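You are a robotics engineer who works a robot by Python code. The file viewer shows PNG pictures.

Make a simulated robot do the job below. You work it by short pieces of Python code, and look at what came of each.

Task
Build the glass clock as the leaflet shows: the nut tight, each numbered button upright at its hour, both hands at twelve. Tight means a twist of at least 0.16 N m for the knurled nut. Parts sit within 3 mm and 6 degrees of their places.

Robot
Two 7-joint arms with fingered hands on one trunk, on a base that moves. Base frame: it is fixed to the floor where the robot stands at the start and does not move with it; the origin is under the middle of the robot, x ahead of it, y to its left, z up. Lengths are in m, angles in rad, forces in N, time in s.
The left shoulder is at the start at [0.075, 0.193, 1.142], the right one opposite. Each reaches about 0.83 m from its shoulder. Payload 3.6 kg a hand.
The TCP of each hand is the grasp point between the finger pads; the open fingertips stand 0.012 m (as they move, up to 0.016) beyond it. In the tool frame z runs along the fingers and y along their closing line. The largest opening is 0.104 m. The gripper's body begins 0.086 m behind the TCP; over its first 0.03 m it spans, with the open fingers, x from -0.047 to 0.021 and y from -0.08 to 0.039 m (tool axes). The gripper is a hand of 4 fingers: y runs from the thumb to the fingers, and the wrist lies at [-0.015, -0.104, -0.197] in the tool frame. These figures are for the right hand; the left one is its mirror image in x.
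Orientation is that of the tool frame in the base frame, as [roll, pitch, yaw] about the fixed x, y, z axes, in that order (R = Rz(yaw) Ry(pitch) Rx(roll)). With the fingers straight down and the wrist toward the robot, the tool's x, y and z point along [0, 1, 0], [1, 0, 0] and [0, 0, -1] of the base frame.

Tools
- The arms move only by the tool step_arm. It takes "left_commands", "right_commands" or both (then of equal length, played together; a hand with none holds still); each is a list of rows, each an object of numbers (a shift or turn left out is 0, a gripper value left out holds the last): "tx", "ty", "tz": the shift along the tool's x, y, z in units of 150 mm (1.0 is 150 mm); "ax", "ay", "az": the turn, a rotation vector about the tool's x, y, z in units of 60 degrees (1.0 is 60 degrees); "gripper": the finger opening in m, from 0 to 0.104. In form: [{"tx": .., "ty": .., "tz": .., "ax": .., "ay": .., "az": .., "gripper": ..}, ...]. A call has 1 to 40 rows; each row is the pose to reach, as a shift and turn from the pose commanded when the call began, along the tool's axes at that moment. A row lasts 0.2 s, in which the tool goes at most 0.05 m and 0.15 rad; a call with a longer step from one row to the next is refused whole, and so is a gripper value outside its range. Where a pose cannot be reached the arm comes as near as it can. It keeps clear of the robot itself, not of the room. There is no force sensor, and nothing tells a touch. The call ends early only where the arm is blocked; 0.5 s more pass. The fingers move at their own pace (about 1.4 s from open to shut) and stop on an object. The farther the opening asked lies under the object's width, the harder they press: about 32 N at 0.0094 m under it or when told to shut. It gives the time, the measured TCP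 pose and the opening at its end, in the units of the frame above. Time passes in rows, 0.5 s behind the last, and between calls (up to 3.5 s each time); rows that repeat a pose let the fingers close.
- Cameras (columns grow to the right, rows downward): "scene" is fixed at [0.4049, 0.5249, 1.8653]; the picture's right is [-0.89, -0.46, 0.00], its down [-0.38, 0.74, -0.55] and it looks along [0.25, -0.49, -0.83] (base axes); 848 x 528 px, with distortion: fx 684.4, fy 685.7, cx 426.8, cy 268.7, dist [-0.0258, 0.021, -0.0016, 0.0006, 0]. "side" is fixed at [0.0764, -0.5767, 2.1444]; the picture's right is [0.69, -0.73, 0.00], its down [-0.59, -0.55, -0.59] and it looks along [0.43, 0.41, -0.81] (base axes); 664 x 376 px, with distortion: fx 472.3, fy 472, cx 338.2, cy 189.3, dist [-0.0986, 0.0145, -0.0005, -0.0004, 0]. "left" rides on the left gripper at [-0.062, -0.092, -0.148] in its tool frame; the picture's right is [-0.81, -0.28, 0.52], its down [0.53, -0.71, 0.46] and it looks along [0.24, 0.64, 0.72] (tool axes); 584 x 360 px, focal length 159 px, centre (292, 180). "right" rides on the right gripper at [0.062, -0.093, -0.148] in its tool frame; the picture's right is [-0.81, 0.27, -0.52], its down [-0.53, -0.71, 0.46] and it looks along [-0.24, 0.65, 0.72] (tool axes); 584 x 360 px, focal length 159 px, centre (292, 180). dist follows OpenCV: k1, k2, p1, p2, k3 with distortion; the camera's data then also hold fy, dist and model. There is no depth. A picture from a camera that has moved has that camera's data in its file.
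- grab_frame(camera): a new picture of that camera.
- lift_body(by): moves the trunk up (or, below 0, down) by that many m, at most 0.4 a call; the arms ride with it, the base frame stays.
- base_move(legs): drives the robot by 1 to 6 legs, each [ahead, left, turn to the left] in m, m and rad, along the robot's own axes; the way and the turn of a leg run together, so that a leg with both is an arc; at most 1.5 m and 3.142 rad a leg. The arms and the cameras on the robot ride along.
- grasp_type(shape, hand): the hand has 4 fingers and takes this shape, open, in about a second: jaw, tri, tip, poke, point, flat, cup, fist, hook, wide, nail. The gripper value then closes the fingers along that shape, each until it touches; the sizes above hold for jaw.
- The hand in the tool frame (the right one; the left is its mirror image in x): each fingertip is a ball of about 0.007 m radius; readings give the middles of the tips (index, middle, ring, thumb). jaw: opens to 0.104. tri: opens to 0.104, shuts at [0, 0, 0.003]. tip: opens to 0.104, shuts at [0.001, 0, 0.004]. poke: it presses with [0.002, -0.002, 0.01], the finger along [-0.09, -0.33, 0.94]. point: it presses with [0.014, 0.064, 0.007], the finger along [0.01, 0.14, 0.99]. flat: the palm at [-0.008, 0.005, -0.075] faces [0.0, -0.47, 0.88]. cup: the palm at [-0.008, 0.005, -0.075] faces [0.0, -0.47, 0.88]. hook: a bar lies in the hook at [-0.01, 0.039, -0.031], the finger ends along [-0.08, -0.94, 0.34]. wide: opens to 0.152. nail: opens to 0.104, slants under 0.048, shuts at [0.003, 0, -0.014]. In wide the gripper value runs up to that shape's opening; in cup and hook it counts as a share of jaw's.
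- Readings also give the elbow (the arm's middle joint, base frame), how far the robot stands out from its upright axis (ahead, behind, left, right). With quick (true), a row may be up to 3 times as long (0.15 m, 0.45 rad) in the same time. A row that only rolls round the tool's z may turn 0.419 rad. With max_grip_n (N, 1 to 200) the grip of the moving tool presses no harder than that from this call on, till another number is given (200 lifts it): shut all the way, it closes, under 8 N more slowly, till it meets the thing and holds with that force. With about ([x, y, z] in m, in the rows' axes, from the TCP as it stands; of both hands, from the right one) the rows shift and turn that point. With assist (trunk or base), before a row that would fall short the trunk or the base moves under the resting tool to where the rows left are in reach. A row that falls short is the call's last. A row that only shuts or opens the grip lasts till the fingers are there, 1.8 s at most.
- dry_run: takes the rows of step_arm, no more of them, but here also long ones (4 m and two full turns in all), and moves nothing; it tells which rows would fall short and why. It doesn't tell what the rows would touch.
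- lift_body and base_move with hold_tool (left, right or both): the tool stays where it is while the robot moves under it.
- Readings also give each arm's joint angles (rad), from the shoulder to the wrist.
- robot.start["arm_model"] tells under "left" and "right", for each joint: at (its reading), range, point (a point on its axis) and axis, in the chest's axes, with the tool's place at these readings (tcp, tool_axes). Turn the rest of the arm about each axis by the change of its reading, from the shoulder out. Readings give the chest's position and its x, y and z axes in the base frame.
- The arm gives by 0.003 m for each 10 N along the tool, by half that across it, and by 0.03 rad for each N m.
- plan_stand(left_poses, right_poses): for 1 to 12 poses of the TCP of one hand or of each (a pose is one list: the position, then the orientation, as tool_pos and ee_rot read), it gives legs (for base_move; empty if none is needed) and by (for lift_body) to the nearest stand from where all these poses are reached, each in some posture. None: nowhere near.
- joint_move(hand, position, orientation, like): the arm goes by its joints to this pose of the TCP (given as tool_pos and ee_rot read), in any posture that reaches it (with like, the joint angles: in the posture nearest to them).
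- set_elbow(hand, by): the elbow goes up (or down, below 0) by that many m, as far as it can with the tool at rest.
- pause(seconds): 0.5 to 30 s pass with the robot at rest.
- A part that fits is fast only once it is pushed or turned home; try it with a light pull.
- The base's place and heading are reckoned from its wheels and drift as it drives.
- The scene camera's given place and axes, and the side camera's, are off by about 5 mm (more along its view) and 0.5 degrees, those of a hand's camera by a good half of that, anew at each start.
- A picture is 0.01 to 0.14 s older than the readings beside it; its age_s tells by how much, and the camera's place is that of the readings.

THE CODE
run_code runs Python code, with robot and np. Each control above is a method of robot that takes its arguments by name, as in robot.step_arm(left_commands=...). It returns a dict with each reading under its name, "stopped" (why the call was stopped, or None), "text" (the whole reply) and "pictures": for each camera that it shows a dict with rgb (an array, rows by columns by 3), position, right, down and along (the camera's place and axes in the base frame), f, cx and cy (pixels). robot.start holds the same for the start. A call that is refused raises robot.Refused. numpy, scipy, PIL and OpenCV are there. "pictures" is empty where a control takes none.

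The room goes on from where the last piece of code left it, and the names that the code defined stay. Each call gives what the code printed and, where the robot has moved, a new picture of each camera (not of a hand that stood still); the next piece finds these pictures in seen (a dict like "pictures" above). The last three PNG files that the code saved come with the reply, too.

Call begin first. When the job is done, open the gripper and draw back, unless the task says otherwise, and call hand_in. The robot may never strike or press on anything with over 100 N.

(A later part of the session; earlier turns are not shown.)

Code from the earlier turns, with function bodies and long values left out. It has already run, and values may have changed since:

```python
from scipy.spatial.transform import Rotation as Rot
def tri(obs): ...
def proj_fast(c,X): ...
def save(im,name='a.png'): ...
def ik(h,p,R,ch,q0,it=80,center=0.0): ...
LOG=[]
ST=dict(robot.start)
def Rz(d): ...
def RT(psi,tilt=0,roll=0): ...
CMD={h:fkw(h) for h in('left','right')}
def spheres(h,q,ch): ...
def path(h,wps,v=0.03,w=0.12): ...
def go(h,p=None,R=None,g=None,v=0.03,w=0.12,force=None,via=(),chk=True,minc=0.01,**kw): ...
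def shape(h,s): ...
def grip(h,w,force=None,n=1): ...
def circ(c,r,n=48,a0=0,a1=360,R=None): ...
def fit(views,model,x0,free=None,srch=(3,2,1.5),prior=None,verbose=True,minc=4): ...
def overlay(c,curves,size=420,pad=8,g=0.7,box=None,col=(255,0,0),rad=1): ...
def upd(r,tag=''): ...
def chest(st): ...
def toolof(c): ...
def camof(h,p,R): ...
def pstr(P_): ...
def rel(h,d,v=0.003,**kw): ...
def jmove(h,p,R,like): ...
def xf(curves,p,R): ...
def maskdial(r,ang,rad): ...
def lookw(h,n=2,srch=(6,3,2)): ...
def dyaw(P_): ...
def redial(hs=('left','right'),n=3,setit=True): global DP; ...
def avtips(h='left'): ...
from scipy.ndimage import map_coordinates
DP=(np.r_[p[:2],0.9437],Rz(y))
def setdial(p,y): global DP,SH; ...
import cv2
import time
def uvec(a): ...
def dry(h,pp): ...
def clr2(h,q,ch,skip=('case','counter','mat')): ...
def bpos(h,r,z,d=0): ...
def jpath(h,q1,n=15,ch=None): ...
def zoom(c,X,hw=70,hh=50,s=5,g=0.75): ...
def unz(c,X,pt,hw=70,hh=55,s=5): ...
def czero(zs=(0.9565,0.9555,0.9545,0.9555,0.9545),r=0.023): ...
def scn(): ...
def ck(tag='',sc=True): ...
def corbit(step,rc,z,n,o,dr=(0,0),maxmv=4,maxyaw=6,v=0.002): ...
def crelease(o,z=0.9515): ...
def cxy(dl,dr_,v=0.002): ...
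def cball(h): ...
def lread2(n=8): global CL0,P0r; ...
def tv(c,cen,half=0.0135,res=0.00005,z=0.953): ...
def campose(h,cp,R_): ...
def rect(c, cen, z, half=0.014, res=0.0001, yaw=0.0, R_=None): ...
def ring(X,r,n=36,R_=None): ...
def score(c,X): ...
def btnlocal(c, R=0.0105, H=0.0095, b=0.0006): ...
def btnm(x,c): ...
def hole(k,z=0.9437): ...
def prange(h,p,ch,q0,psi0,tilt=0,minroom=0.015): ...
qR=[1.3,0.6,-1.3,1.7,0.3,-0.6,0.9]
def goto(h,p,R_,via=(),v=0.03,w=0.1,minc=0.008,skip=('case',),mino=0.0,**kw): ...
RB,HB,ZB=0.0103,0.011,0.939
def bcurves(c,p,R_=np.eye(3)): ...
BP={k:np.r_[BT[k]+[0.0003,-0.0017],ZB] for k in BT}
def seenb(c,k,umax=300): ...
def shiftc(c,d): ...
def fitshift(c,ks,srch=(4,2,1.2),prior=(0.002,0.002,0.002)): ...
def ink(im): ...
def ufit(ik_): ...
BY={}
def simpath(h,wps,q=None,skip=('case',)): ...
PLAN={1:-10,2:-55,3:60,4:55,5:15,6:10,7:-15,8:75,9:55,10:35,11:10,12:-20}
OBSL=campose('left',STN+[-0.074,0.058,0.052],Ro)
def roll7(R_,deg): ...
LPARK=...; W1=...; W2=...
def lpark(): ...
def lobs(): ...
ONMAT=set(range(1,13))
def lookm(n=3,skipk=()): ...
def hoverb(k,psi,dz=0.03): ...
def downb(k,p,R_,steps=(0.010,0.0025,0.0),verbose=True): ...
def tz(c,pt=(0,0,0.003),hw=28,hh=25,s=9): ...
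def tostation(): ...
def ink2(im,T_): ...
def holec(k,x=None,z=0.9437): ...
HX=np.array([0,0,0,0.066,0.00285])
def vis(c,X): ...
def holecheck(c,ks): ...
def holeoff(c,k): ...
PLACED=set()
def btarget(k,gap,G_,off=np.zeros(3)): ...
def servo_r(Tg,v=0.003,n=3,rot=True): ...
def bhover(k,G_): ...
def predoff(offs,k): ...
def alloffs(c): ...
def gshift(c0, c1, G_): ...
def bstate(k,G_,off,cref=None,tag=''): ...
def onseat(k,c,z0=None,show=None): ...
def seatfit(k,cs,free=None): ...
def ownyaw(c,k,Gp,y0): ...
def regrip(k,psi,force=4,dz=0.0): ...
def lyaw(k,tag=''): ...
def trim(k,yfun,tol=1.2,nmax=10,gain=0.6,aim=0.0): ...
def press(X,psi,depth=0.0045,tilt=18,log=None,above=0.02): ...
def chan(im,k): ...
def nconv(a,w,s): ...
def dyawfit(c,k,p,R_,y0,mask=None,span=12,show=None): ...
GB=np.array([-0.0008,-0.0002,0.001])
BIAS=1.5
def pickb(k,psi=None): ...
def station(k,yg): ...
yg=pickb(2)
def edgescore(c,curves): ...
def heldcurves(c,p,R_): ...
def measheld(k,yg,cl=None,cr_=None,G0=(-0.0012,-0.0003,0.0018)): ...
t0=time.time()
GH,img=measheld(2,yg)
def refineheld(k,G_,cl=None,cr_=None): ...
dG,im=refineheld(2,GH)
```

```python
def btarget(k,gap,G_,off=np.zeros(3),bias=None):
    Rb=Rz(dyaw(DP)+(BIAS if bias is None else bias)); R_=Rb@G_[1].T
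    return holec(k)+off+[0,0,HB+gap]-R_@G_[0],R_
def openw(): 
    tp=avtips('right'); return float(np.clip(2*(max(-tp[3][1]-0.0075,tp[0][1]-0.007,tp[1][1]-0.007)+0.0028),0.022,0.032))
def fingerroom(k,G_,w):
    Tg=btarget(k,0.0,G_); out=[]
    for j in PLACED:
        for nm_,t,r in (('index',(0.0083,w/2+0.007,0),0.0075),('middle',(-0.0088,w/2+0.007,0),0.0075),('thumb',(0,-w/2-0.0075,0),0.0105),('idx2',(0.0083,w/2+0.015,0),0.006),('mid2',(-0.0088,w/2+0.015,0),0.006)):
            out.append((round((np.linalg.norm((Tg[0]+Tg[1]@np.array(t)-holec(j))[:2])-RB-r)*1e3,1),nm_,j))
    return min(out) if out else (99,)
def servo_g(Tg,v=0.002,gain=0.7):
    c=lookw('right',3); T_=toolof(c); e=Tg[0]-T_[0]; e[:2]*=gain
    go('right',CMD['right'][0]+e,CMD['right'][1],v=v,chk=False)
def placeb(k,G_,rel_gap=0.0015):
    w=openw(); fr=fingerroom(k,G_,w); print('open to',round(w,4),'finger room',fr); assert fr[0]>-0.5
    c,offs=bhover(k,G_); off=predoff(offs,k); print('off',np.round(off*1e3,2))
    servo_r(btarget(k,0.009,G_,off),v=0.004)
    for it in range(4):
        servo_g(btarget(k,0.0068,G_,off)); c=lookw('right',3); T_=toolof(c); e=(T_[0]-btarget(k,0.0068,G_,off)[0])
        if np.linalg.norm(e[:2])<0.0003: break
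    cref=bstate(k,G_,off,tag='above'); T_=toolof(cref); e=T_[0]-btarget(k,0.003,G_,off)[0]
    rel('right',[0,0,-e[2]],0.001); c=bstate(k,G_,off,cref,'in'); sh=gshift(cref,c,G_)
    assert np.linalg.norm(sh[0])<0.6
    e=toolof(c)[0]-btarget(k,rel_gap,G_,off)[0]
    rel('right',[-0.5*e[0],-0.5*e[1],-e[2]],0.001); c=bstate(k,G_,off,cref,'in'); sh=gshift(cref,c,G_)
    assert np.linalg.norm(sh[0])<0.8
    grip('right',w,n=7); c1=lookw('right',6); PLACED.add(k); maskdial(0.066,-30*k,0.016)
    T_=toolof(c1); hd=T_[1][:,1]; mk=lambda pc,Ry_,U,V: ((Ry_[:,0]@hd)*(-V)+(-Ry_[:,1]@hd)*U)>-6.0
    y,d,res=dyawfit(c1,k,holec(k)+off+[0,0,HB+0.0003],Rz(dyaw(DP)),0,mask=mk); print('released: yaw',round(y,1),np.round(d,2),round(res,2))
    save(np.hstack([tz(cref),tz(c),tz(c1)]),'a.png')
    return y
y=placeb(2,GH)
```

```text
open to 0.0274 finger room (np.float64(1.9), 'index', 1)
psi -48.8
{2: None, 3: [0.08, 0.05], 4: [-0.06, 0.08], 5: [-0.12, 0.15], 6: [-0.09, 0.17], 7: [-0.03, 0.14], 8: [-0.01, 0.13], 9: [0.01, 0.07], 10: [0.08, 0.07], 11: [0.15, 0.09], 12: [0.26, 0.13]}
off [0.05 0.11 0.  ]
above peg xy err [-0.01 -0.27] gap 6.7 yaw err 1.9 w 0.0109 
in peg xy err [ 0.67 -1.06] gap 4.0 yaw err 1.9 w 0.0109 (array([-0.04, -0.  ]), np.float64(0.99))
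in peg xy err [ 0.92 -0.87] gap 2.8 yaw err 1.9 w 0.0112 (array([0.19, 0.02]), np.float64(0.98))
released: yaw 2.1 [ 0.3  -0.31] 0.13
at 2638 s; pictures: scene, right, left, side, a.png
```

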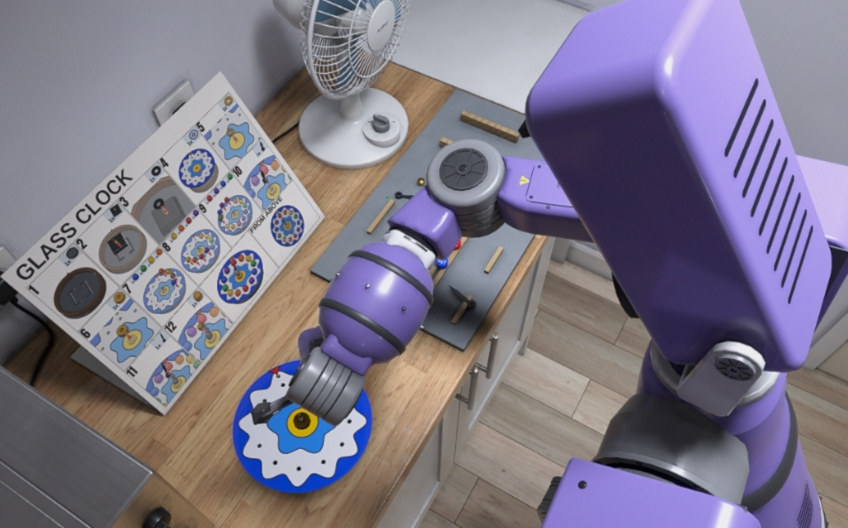

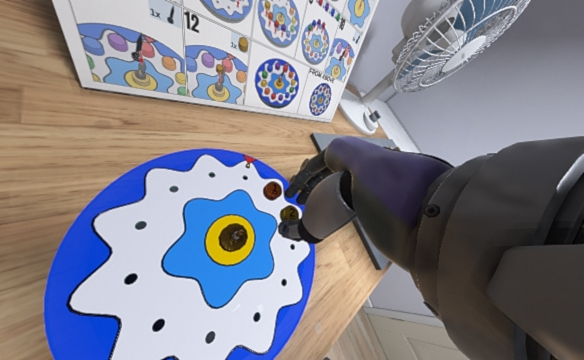

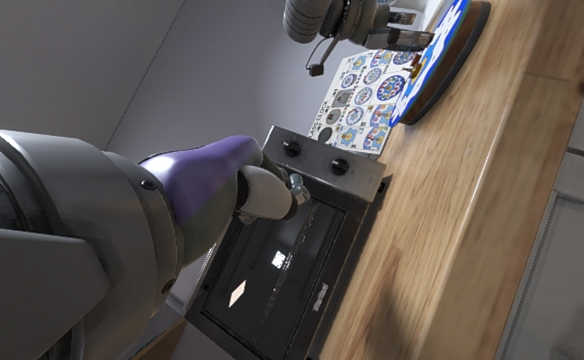

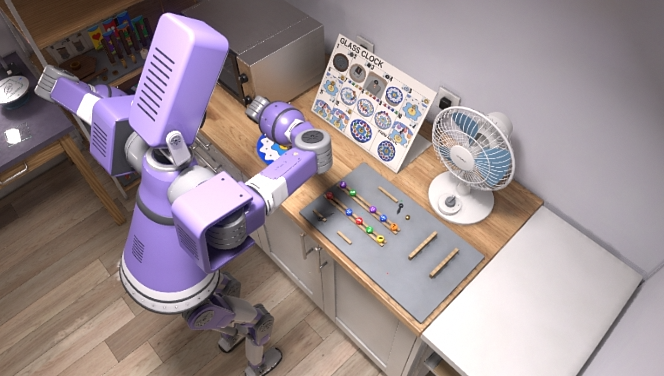

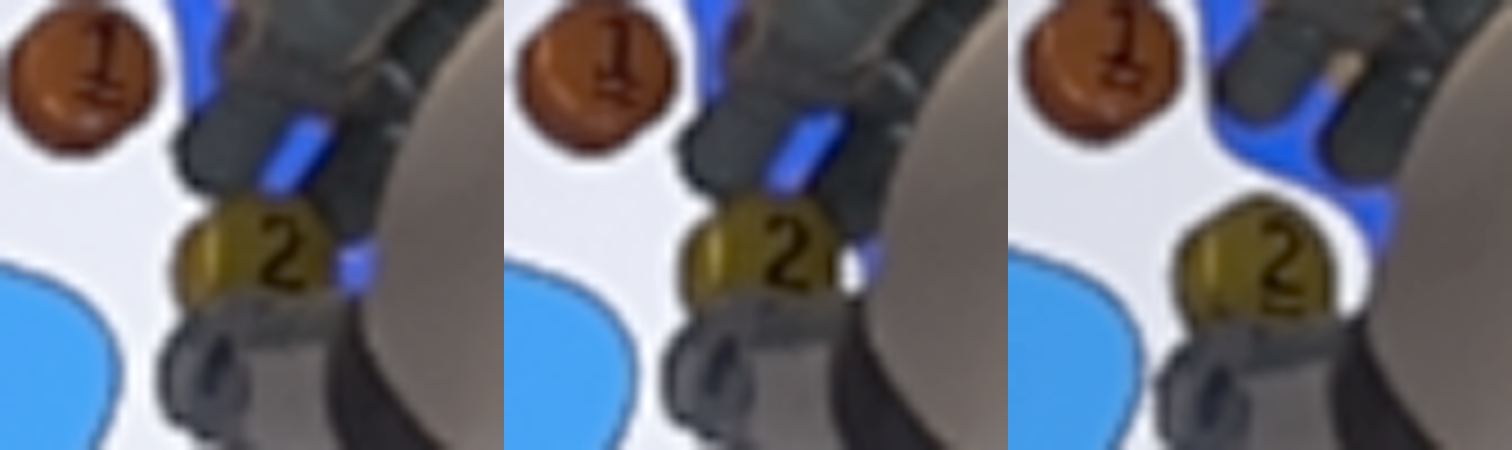

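```python
def curpsi(h='right'): R_=CMD[h][1]; return float(np.degrees(np.arctan2(R_[1,1],R_[0,1])))
def lookb(k,n=8):
    X=holec(k)+[0,0,HB]; cands=[]; ch=chest(ST); q0=np.array(ST['right_joint angles'])
    for psi in (0,20,40,60):
        R_=RT(psi,25)
        for fw,lf_ in ((0.04,0.0),(0.045,0.02),(0.06,0.01)):
            cp=X-fw*uvec(psi)-lf_*uvec(psi+90); cp[2]=0.992+0.148*np.cos(np.radians(25))-0.092*np.sin(np.radians(25))
            P__=campose('right',cp,R_); cc=camof('right',*P__); uv=proj_fast(cc,ring(X,0.011))
            if uv[:,0].min()<5 or uv[:,0].max()>275 or uv[:,1].max()>354: continue
            q,e,m=ik('right',*P__,ch,np.array(qR),it=60,center=0.05)
            if e>0.002 or m<0.1 or clr2('right',q,ch,('case',))[0]<0.02: continue
            cands.append((cv2.contourArea(np.float32(uv))-abs(psi-20)*4,psi,P__))
    s,psi,P__=max(cands,key=lambda t:t[0])
    if CMD['right'][0][2]<0.985: rel('right',[0,0,0.006],0.003); rel('right',[0,0,0.996-CMD['right'][0][2]],0.008)
    if ST['right_shape']!='poke': shape('right','poke')
    goto('right',*P__,v=0.025)
    c=lookw('right',n); ims=[]; y,d,res=dyawfit(c,k,X+[0,0,0.0003],Rz(dyaw(DP)),0,show=ims)
    print('top view',k,'psi',psi,'yaw',round(y,1),'digit off',np.round(d,2),'res',round(res,2))
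    return y,d,c,ims[0]
y,d,c,im=lookb(2)
print([ (j,round(dyawfit(c,j,holec(j)+[0,0,HB+0.0003],Rz(dyaw(DP)),0)[0],1)) for j in PLACED if vis(c,holec(j))])
save(im,'a.png')
```

```text
top view 2 psi 20 yaw 3.0 digit off [ 0.63 -0.45] res 0.02
[(1, np.float64(0.8)), (2, np.float64(3.0))]
at 2645 s; pictures: scene, right, side, a.png
```

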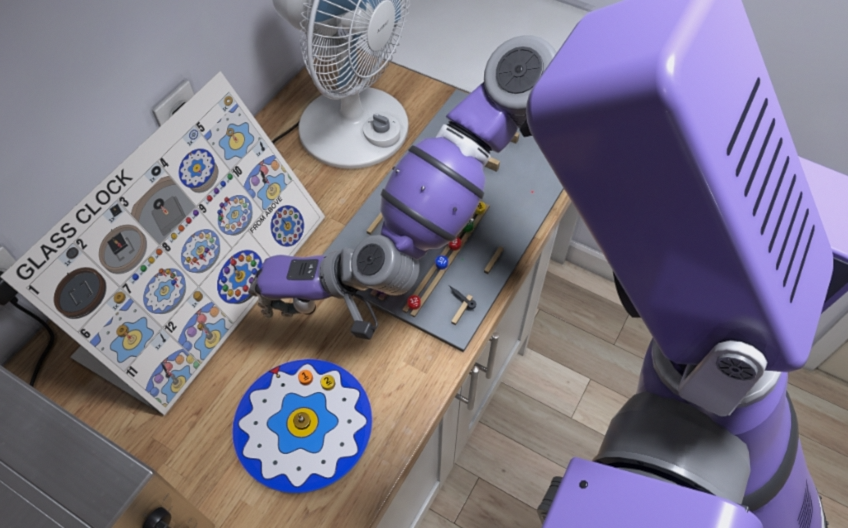

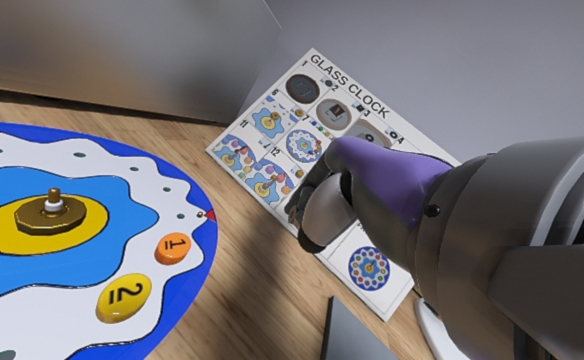

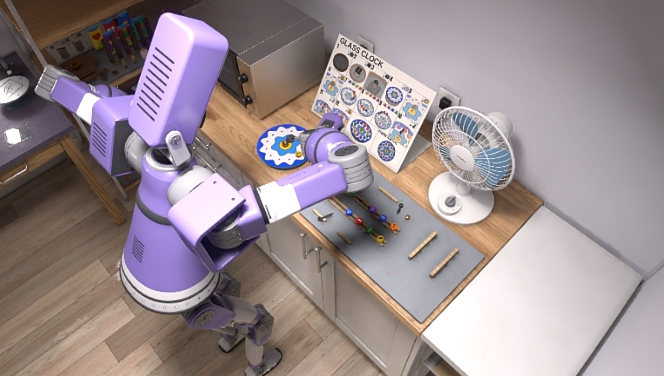

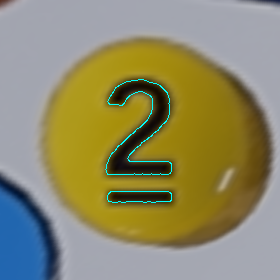

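```python
BIAS=0.0; GB=np.array([-0.0008,-0.0002,0.0017]); RES={1:0.3}
def finishb(k):
    press(holec(k)+[0,0,HB],30,above=0.03)
    y,d,c,im=lookb(k); RES[k]=y; return im
im=finishb(2); save(im,'c.png')
def station(k,yg):
    tostation(); pd_,yd=redial(setit=False)
    if np.linalg.norm(pd_[:2]-DP[0][:2])>0.0004 or abs(yd-dyaw(DP))>0.3: setdial(np.r_[pd_[:2],0.9437],yd); print('dial updated',pstr(DP))
    cl,cr_=lookw('left',8),lookw('right',8)
    G_,img=measheld(k,yg,cl,cr_); dG,im=refineheld(k,G_,cl,cr_); save(np.hstack([img,cv2.resize(im[:,280:],(420,420))]),'b.png')
    station.ok=measheld.ok and np.linalg.norm(dG)<0.0012
    return (G_[0]+0.6*dG,G_[1])
yg=pickb(3); GH=station(3,yg); print(station.ok)
```

```text
press: ball over top [-0.9  0.2  8.2] lag [ 0.5 -0.6 -5.7] [-0.7 -0.8 -4.5]
top view 2 psi 20 yaw 3.0 digit off [ 0.27 -0.25] res 0.02
 at [-0.  0. -0.]
picked 3 psi 116.3 w 0.0127 0.0126 (array([ 0.05, -0.11]), np.float64(0.99))
left True [0.7156 0.2907 0.9432] yaw -31.08 tilt [0.04 0.09]
right True [0.7144 0.2908 0.9441] yaw -31.18 tilt [0.16 0.12]
held 3 in tool [-2.8  0.9  2.7] tilt [1.9 1.3] edge 36.5 yaw -93.9 expected -94.2 digit off [-0.05 -0.02] res 0.175
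 refine: left 0.1 [-0.04 -0.03] own -1.6 [-0.1   0.12] 0.14 -> dG [ 0.17  0.03 -0.12] miss px [0. 0.]
False
at 2678 s; pictures: scene, right, left, side, c.png, a.png, b.png
```

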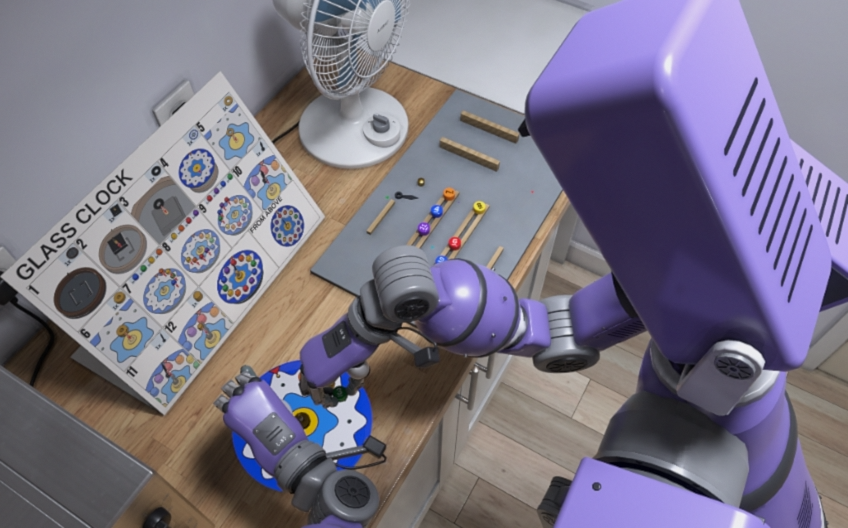

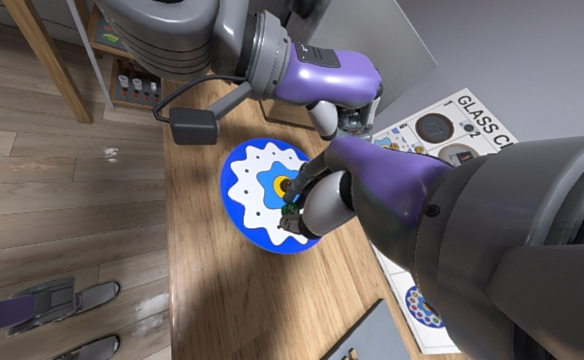

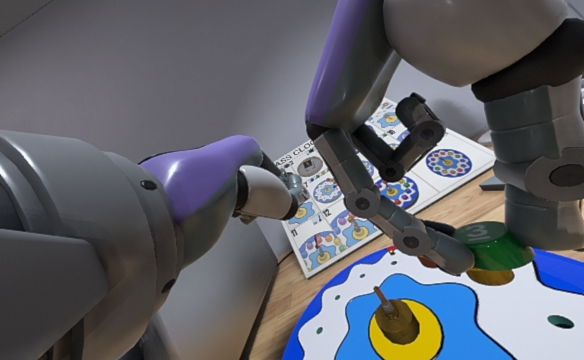

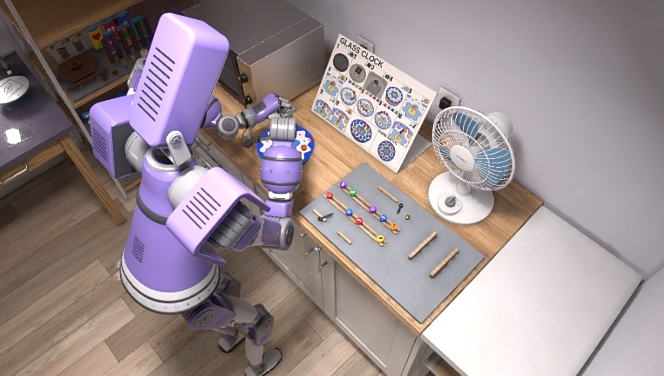

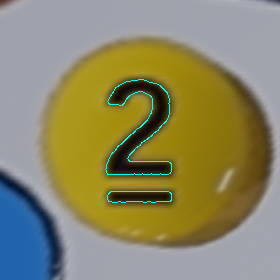

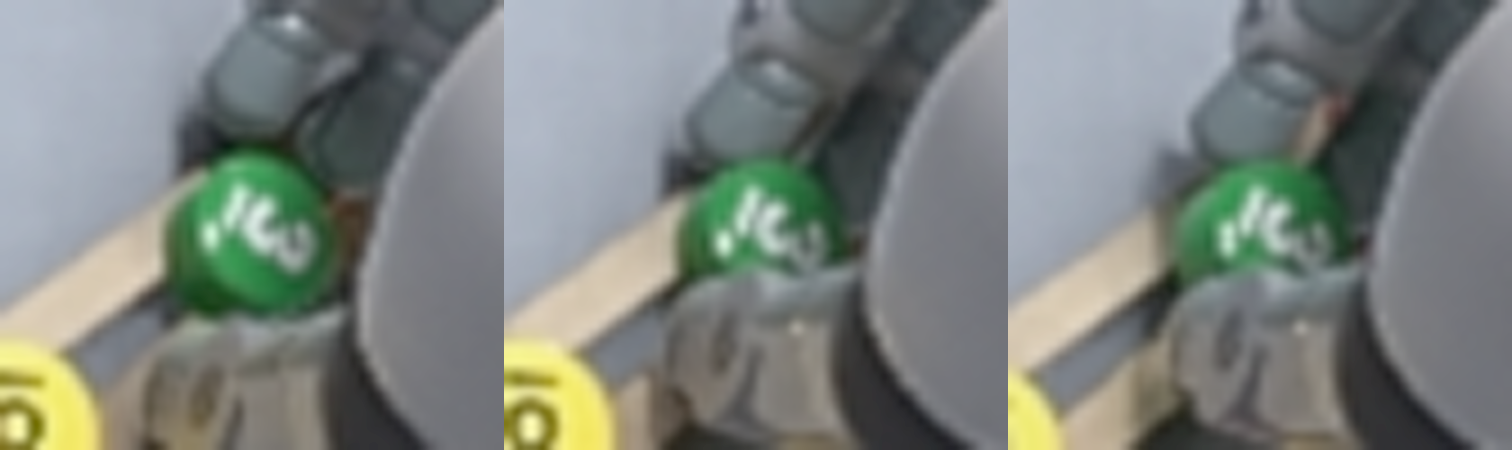

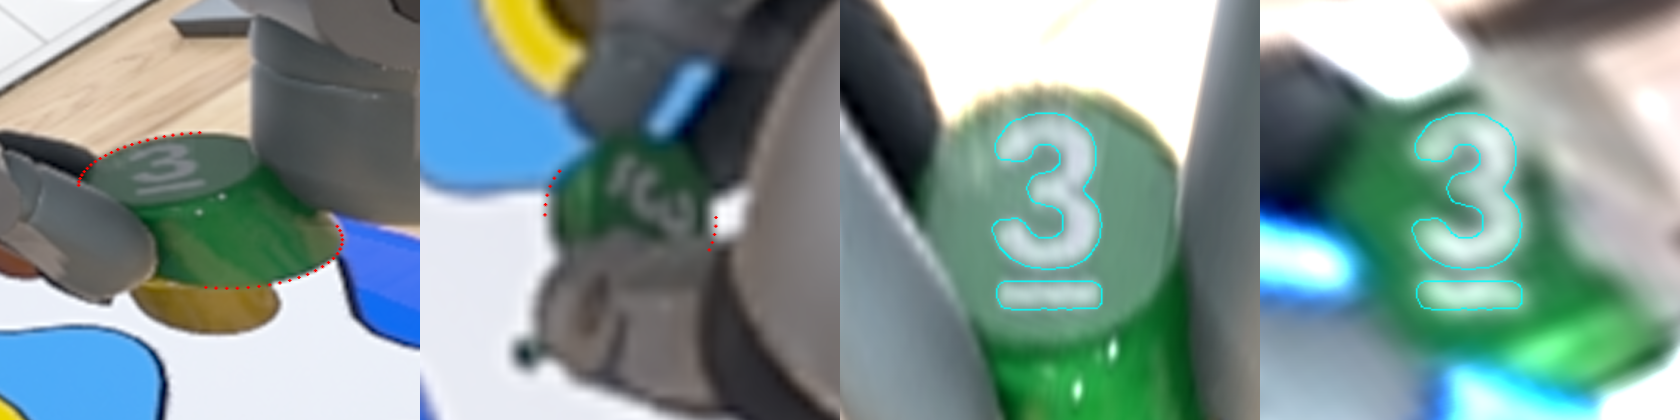

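```python
q=np.array(ST['right_joint angles']); print(q,ST['right_elbow'],clr2('right',q,chest(ST),()))
C_,r_,n_=spheres('right',q,chest(ST)); print(np.round(C_,3))
print(type(LOG),len(LOG)); 
for l in LOG[-22:]:
    s=l if isinstance(l,dict) else l[-1] if isinstance(l[-1],dict) else None
    print((s.get('t'),s.get('right_elbow'),s.get('right_joint angles')) if s else str(l)[:200])
```

```text
[ 0.663 -0.101 -0.538  1.99  -2.857  1.738  3.016] [0.4408, 0.0241, 1.0027] (0.037, 'case/fing')
[[0.566 0.217 1.144]
 [0.672 0.22  1.097]
 [0.709 0.261 1.047]
 [0.639 0.183 1.147]
 [0.616 0.158 1.194]
 [0.616 0.157 1.194]
 [0.572 0.125 1.147]
 [0.527 0.092 1.099]
 [0.483 0.059 1.052]
 [0.439 0.027 1.005]
 [0.367 0.004 1.142]]
<class 'list'> 1724
(2639.0, [0.6037, 0.0208, 1.2269], [1.682, -0.028, -1.782, 1.47, 1.012, -1.836, 2.351])
(2640.5, [0.6067, 0.0193, 1.2556], [1.765, -0.021, -1.775, 1.511, 1.096, -1.855, 2.361])
(2642.1, [0.6067, 0.0193, 1.2556], [1.765, -0.021, -1.775, 1.511, 1.096, -1.855, 2.36])
(2645.2, [0.5943, -0.1192, 1.2842], [1.895, 0.405, -2.166, 1.756, 0.14, -0.848, 1.915])
(2647.9, [0.594, -0.1133, 1.3009], [1.963, 0.391, -2.176, 2.112, 0.227, -1.002, 1.866])
(2649.6, [0.6002, -0.1105, 1.2842], [1.901, 0.377, -2.199, 2.056, 0.161, -0.983, 1.887])
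(2650.6, [0.5962, -0.1087, 1.2796], [1.883, 0.375, -2.199, 2.049, 0.145, -0.988, 1.888])
(2652.0, [0.5972, -0.1133, 1.2736], [1.869, 0.379, -2.196, 2.046, 0.126, -0.993, 1.89])
(2652.9, [0.5981, -0.1112, 1.2747], [1.874, 0.38, -2.194, 2.054, 0.141, -0.993, 1.883])
(2654.2, [0.5959, -0.1137, 1.301], [1.96, 0.394, -2.175, 2.11, 0.229, -0.997, 1.862])
(2655.8, [0.5926, -0.1228, 1.2781], [1.881, 0.417, -2.147, 1.761, 0.136, -0.857, 1.902])
(2656.4, [0.5936, -0.1223, 1.2828], [1.892, 0.419, -2.142, 1.766, 0.15, -0.857, 1.894])
(2657.3, [0.5936, -0.1223, 1.2828], [1.892, 0.419, -2.142, 1.766, 0.15, -0.857, 1.894])
(2659.2, [0.5936, -0.1223, 1.2828], [1.892, 0.419, -2.142, 1.766, 0.15, -0.857, 1.894])
(2663.7, [0.4709, -0.2814, 1.2883], [1.967, 1.077, -2.14, 1.457, -0.775, 1.3, 1.204])
(2664.8, [0.4775, -0.2776, 1.2762], [1.902, 1.044, -2.136, 1.415, -0.766, 1.26, 1.166])
(2665.5, [0.4807, -0.2769, 1.275], [1.887, 1.04, -2.135, 1.401, -0.764, 1.255, 1.15])
(2666.0, [0.4803, -0.2758, 1.2744], [1.88, 1.04, -2.135, 1.4, -0.764, 1.251, 1.147])
(2667.7, [0.4803, -0.2758, 1.2744], [1.88, 1.04, -2.135, 1.4, -0.764, 1.251, 1.147])
(2668.8, [0.4795, -0.2768, 1.2777], [1.908, 1.051, -2.129, 1.417, -0.771, 1.271, 1.171])
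(2674.9, [0.4411, 0.0253, 1.0058], [0.663, -0.101, -0.538, 1.986, -2.859, 1.74, 3.018])
(2677.9, [0.4408, 0.0241, 1.0027], [0.663, -0.101, -0.538, 1.99, -2.857, 1.738, 3.016])
at 2678 s; pictures: none, as the robot has not moved
```

```python
Tg=btarget(3,0.03,GH); print(np.round(Tg[0],3))
pp=path('right',[(np.r_[Tg[0][:2],0.999],Tg[1]),Tg,btarget(3,0.0,GH)],0.015,0.09); print(dry('right',pp)[:200])
print(simpath('right',[(np.r_[Tg[0][:2],0.999],Tg[1]),Tg,btarget(3,0.0,GH)]))
print(fingerroom(3,GH,openw()))
```

```text
[0.678 0.235 0.987]
every row is in reach
right fingertips at the last pose, as now bent (base frame): [[0.671, 0.256, 0.953], [0.687, 0.249, 0.953], [0.69, 0.224, 1.021], [0.666, 0.227, 0.954]]
(np.float64(0.0), np.float64(0.05), (0.053, 'counter/fing'), array([ 0.66,  0.03, -0.55,  1.91, -2.63,  1.59,  2.79]))
(np.float64(11.7), 'middle', 2)
at 2678 s; pictures: scene, side
```

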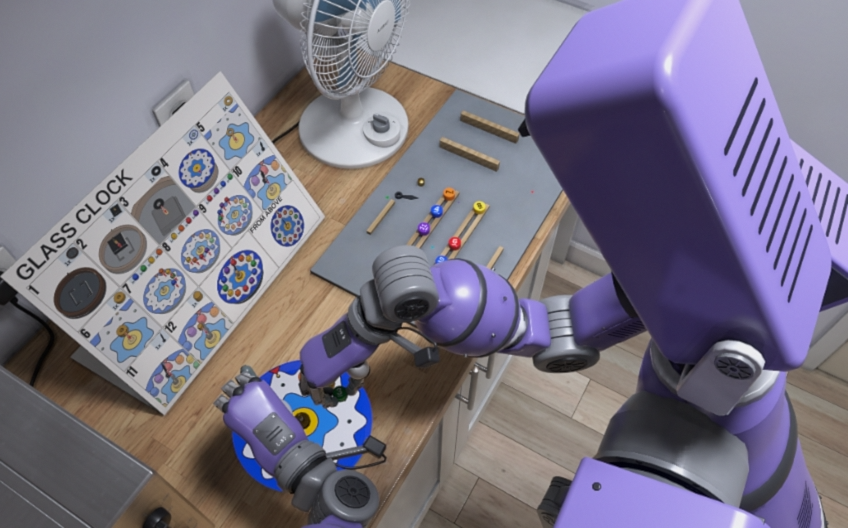

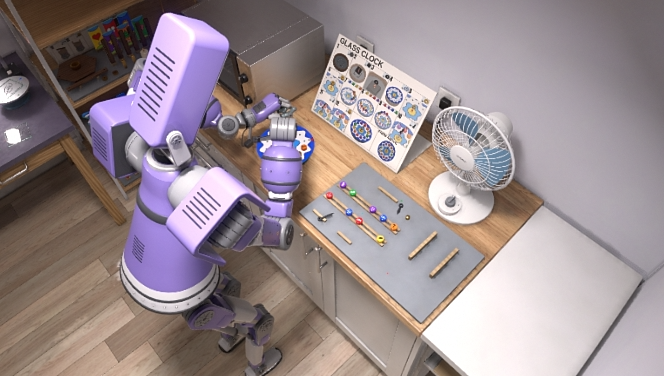

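```python
y=placeb(3,GH); print(ST['right_joint angles'],ST['right_elbow'])
```

```text
open to 0.022 finger room (np.float64(11.7), 'middle', 2)
psi 62.8
{3: None, 4: [-0.14, -0.0], 5: [-0.13, 0.16], 6: [-0.29, 0.35], 7: [-0.35, 0.54], 8: [-0.22, 0.63], 9: [-0.1, 0.68], 10: None}
off [0.09 0.37 0.  ]
above peg xy err [-0.16 -0.06] gap 6.3 yaw err -0.3 w 0.0134 
in peg xy err [-0.   -0.17] gap 3.9 yaw err -0.4 w 0.0134 (array([ 0., -0.]), np.float64(1.0))
in peg xy err [-0.42  0.48] gap 2.0 yaw err -0.4 w 0.013 (array([0.3 , 0.03]), np.float64(0.98))
released: yaw -2.0 [ 0.74 -0.03] 0.09
[0.707, 0.103, -0.621, 1.904, -2.574, 1.532, 2.875] [0.4562, -0.0333, 1.0109]
at 2690 s; pictures: scene, right, left, side, a.png
```

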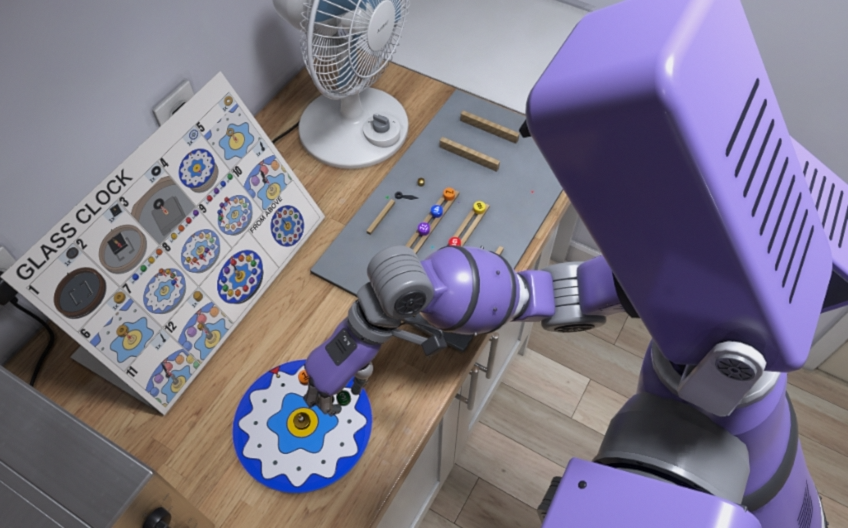

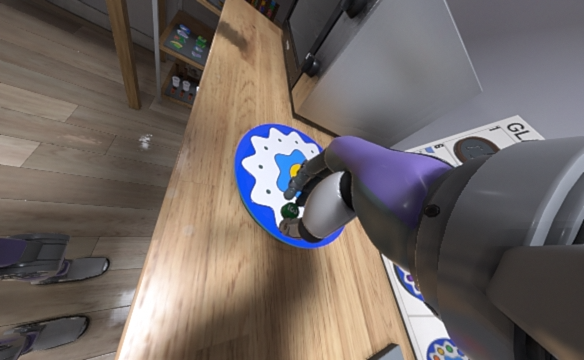

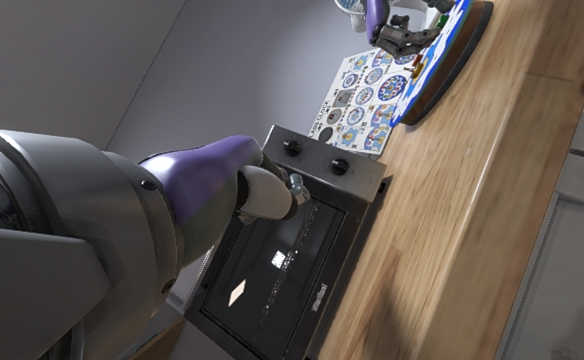

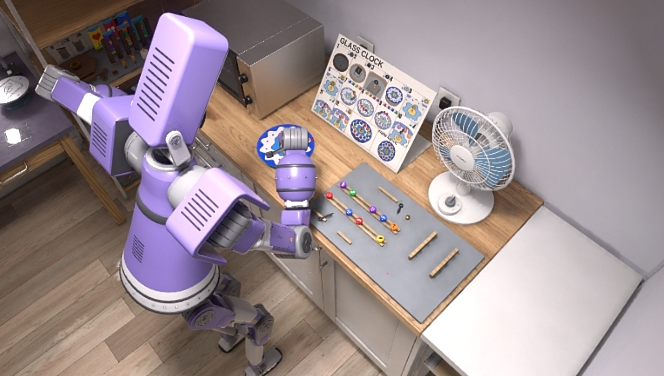

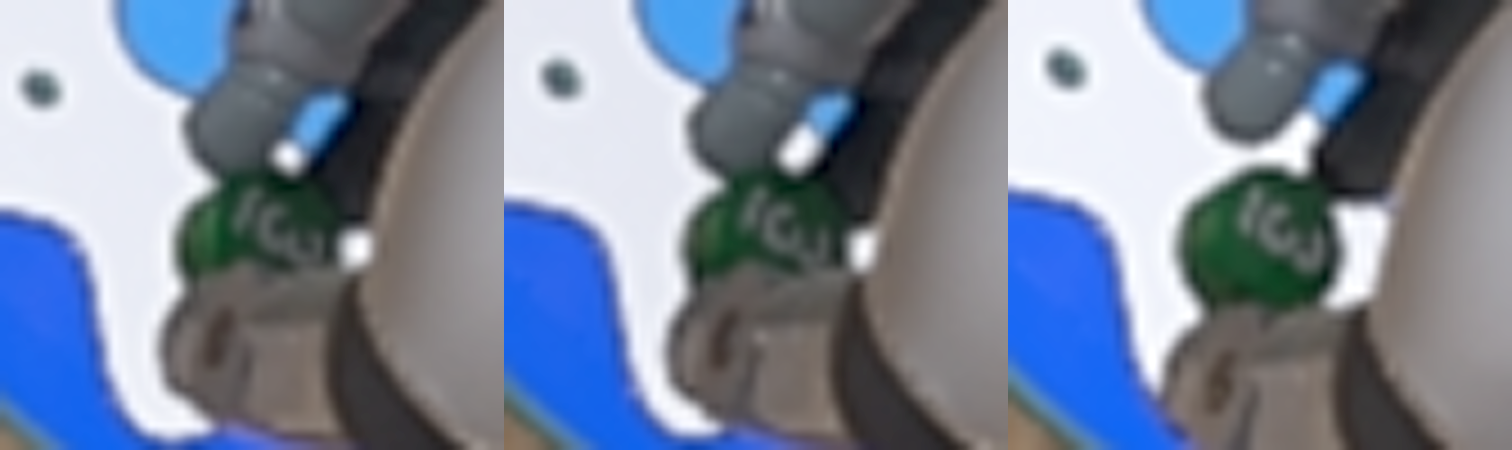

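```python
rel('right',[0,0,0.006],0.003); goto('right',CMD['right'][0]+[0,0,0.04],CMD['right'][1],v=0.008)
goto('right',[0.68,0.16,1.08],RT(85,10),v=0.02); print(ST['right_joint angles'],ST['right_elbow'])
ch=chest(ST)
for Tg in ((np.array([0.70,0.14,1.09]),RT(50,15)),(np.array([0.70,0.14,1.09]),RT(75,15))):
    q1,e,m=ik('right',*Tg,ch,np.array([1.6,0.7,-1.4,2.1,0.9,-0.95,0.6]),it=100); jp=jpath('right',q1,21)
    print(np.round(q1,2),round(e,4),round(m,2),np.round([j[0] for j in jp][::4],2).tolist(),min(j[1][0] for j in jp),min(j[1][1] for j in jp))
```

```text
[0.93, 0.267, -0.361, 1.934, -1.906, 1.742, 2.62] [0.5061, -0.0885, 1.0549]
[ 1.57  0.92 -1.37  2.21  1.03 -0.84  0.54] 0.0 0.3 [[0.68, 0.16, 1.08], [0.62, 0.24, 1.19], [0.59, 0.27, 1.3], [0.65, 0.27, 1.34], [0.73, 0.24, 1.24], [0.7, 0.14, 1.09]] (0.074, 'mat/fore') (0.311, 'fing/fing')
[ 1.64  0.9  -1.42  1.97  1.76 -0.75 -0.38] 0.0 0.55 [[0.68, 0.16, 1.08], [0.61, 0.24, 1.2], [0.61, 0.26, 1.32], [0.71, 0.26, 1.35], [0.78, 0.22, 1.22], [0.7, 0.14, 1.09]] (0.074, 'mat/fore') (0.314, 'fing/fing')
at 2694 s; pictures: scene, right, side
```

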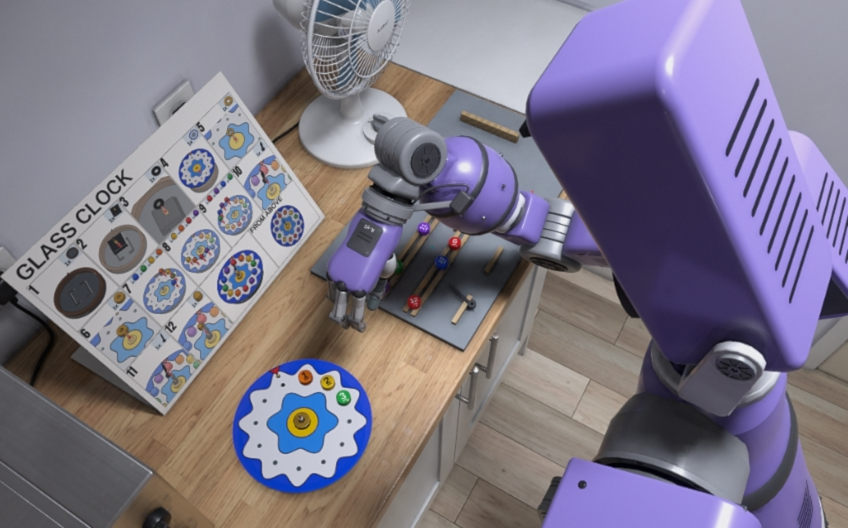

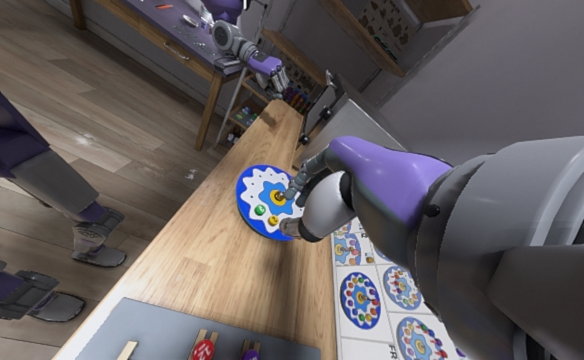

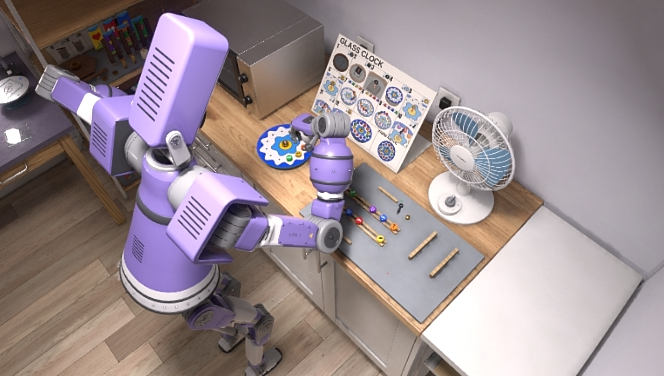

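```python
upd(robot.set_elbow(hand='right',by=0.2)); print(ST['right_joint angles'],ST['right_elbow'])
Tg=(np.array([0.70,0.14,1.10]),RT(65,25)); ch=chest(ST)
q1,e,m=ik('right',*Tg,ch,np.array([1.8,0.8,-1.6,2.1,1.0,-0.6,0.4]),it=100); jp=jpath('right',q1,21)
print(np.round(q1,2),round(e,4),round(m,2),np.round([j[0] for j in jp][::4],2).tolist(),min(j[1][0] for j in jp),min(j[1][1] for j in jp))
assert e<0.002 and min(j[1][0] for j in jp)[0]>0.06
jmove('right',*Tg,list(q1)); print(ST['right_joint angles'],ST['right_elbow'])
```

```text
[1.714, 0.801, -1.496, 1.93, -1.295, 0.836, 2.641] [0.5384, -0.2215, 1.2542]
[ 1.85  1.01 -1.74  2.11  1.57 -0.35 -0.09] 0.0001 0.4 [[0.68, 0.16, 1.08], [0.65, 0.21, 1.14], [0.67, 0.22, 1.2], [0.72, 0.2, 1.2], [0.74, 0.17, 1.16], [0.7, 0.14, 1.1]] (0.127, 'case/fing') (0.328, 'fing/fing')
[1.784, 1.018, -1.672, 2.117, 1.559, -0.379, -0.091] [0.4899, -0.2695, 1.2641]
at 2700 s; pictures: scene, right, side
```

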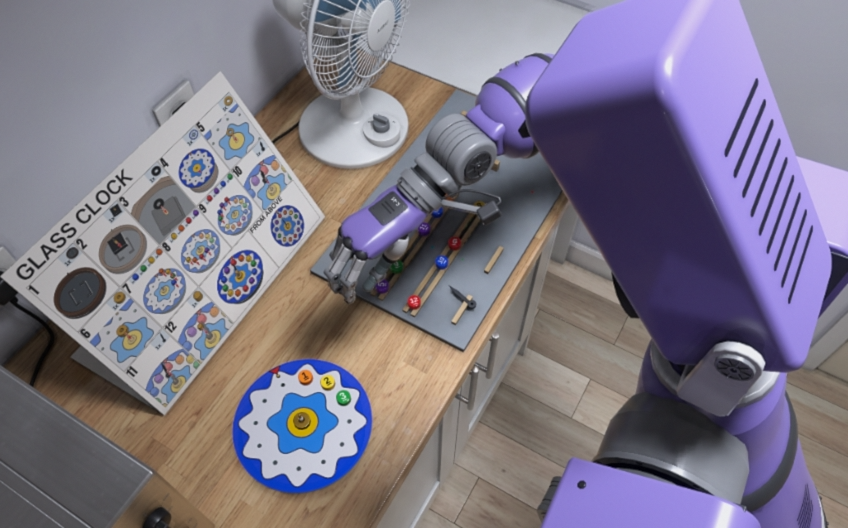

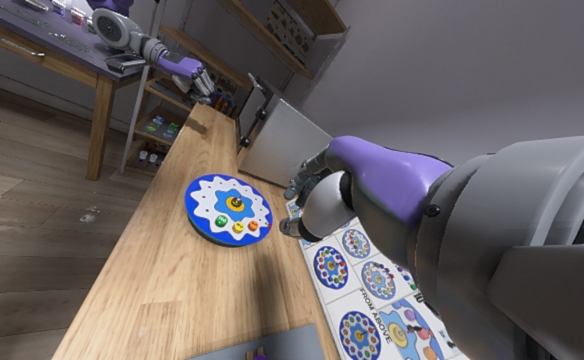

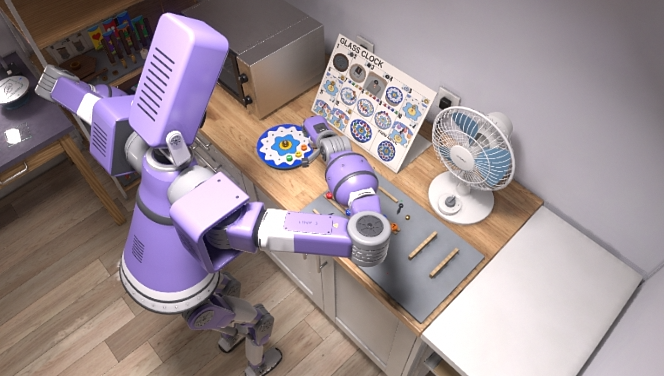

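```python
goto('right',[0.72,0.20,1.04],RT(30,10))
def hoverb(k,psi,dz=0.03):
    R_=RT(psi,0); p=BP[k]-R_@GB; p0=CMD['right'][0]; z=max(p0[2],1.0)
    mid=np.array([0.70,0.14,z])
    goto('right',p+[0,0,dz],R_,via=[(mid,RT(np.clip(curpsi(),0,40),0)),(p+[0,0,0.07],R_)])
    return p,R_
def checkpress(k,lim=3.3):
    y,d,c,im=lookb(k); save(im,'c.png')
    if abs(y)>lim or np.linalg.norm(d)>1.3: raise RuntimeError('needs trim')
    im=finishb(k); save(im,'c.png')
def fetch(k,psi=None):
    global GH,yg
    yg=pickb(k,psi); GH=station(k,yg); print(ST['right_joint angles'])
def measok(): return station.ok
def measheld_ok_patch(): pass
_mh=measheld
def measheld(k,yg,cl=None,cr_=None,G0=(-0.0015,-0.0003,0.002)):
    import io,contextlib
    b=io.StringIO()
    with contextlib.redirect_stdout(b): r_=_mh(k,yg,cl,cr_,G0)
    s=b.getvalue(); print(s,end=''); measheld.ok=float(s.split('res')[-1])<0.25 and np.linalg.norm([float(t) for t in s.split('digit off [')[1].split(']')[0].split()])<0.8
    return r_
checkpress(3)
fetch(4); assert station.ok
y=placeb(4,GH)
```

```text
top view 3 psi 20 yaw -0.3 digit off [ 0.18 -0.49] res 0.06
press: ball over top [-0.9  0.   8. ] lag [ 0.7 -0.6 -5.7] [ 0.7 -0.7 -6.4]
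top view 3 psi 20 yaw -0.4 digit off [ 0.15 -0.15] res 0.06
 at [ 0.7 -0.5 -0.1]
picked 4 psi 12.2 w 0.0119 0.0118 (array([-0.  , -0.29]), np.float64(0.99))
left True [0.7148 0.2908 0.9437] yaw -31.25 tilt [0.24 0.29]
right True [0.7147 0.291  0.9437] yaw -31.22 tilt [-0.19 -0.12]
held 4 in tool [-0.1 -0.   2.2] tilt [-2.2  2.6] edge 35.5 yaw -90.9 expected -89.2 digit off [-0.09 -0.16] res 0.082
 refine: left 0.2 [-0.09 -0.16] own 0.3 [-0.21 -0.05] 0.05 -> dG [ 0.02  0.09 -0.12] miss px [0.1 0. ]
[1.576, 0.45, -1.573, 1.986, 0.86, -1.084, 0.817]
open to 0.022 finger room (np.float64(13.3), 'thumb', 3)
psi 59.7
{4: None, 5: [-0.47, -0.06], 6: [-0.55, -0.11], 7: [-0.74, 0.08], 8: None, 9: None}
off [-0.35 -0.06  0.  ]
above peg xy err [ 0.27 -0.15] gap 7.0 yaw err -0.0 w 0.014 
in peg xy err [0.08 0.34] gap 3.2 yaw err -0.0 w 0.014 (array([ 0.  , -0.02]), np.float64(1.0))
in peg xy err [0.06 0.39] gap 2.0 yaw err -0.1 w 0.014 (array([ 0.01, -0.01]), np.float64(1.0))
released: yaw -1.0 [-0.08  0.5 ] 0.08
at 2748 s; pictures: scene, right, side, c.png, b.png, a.png
```

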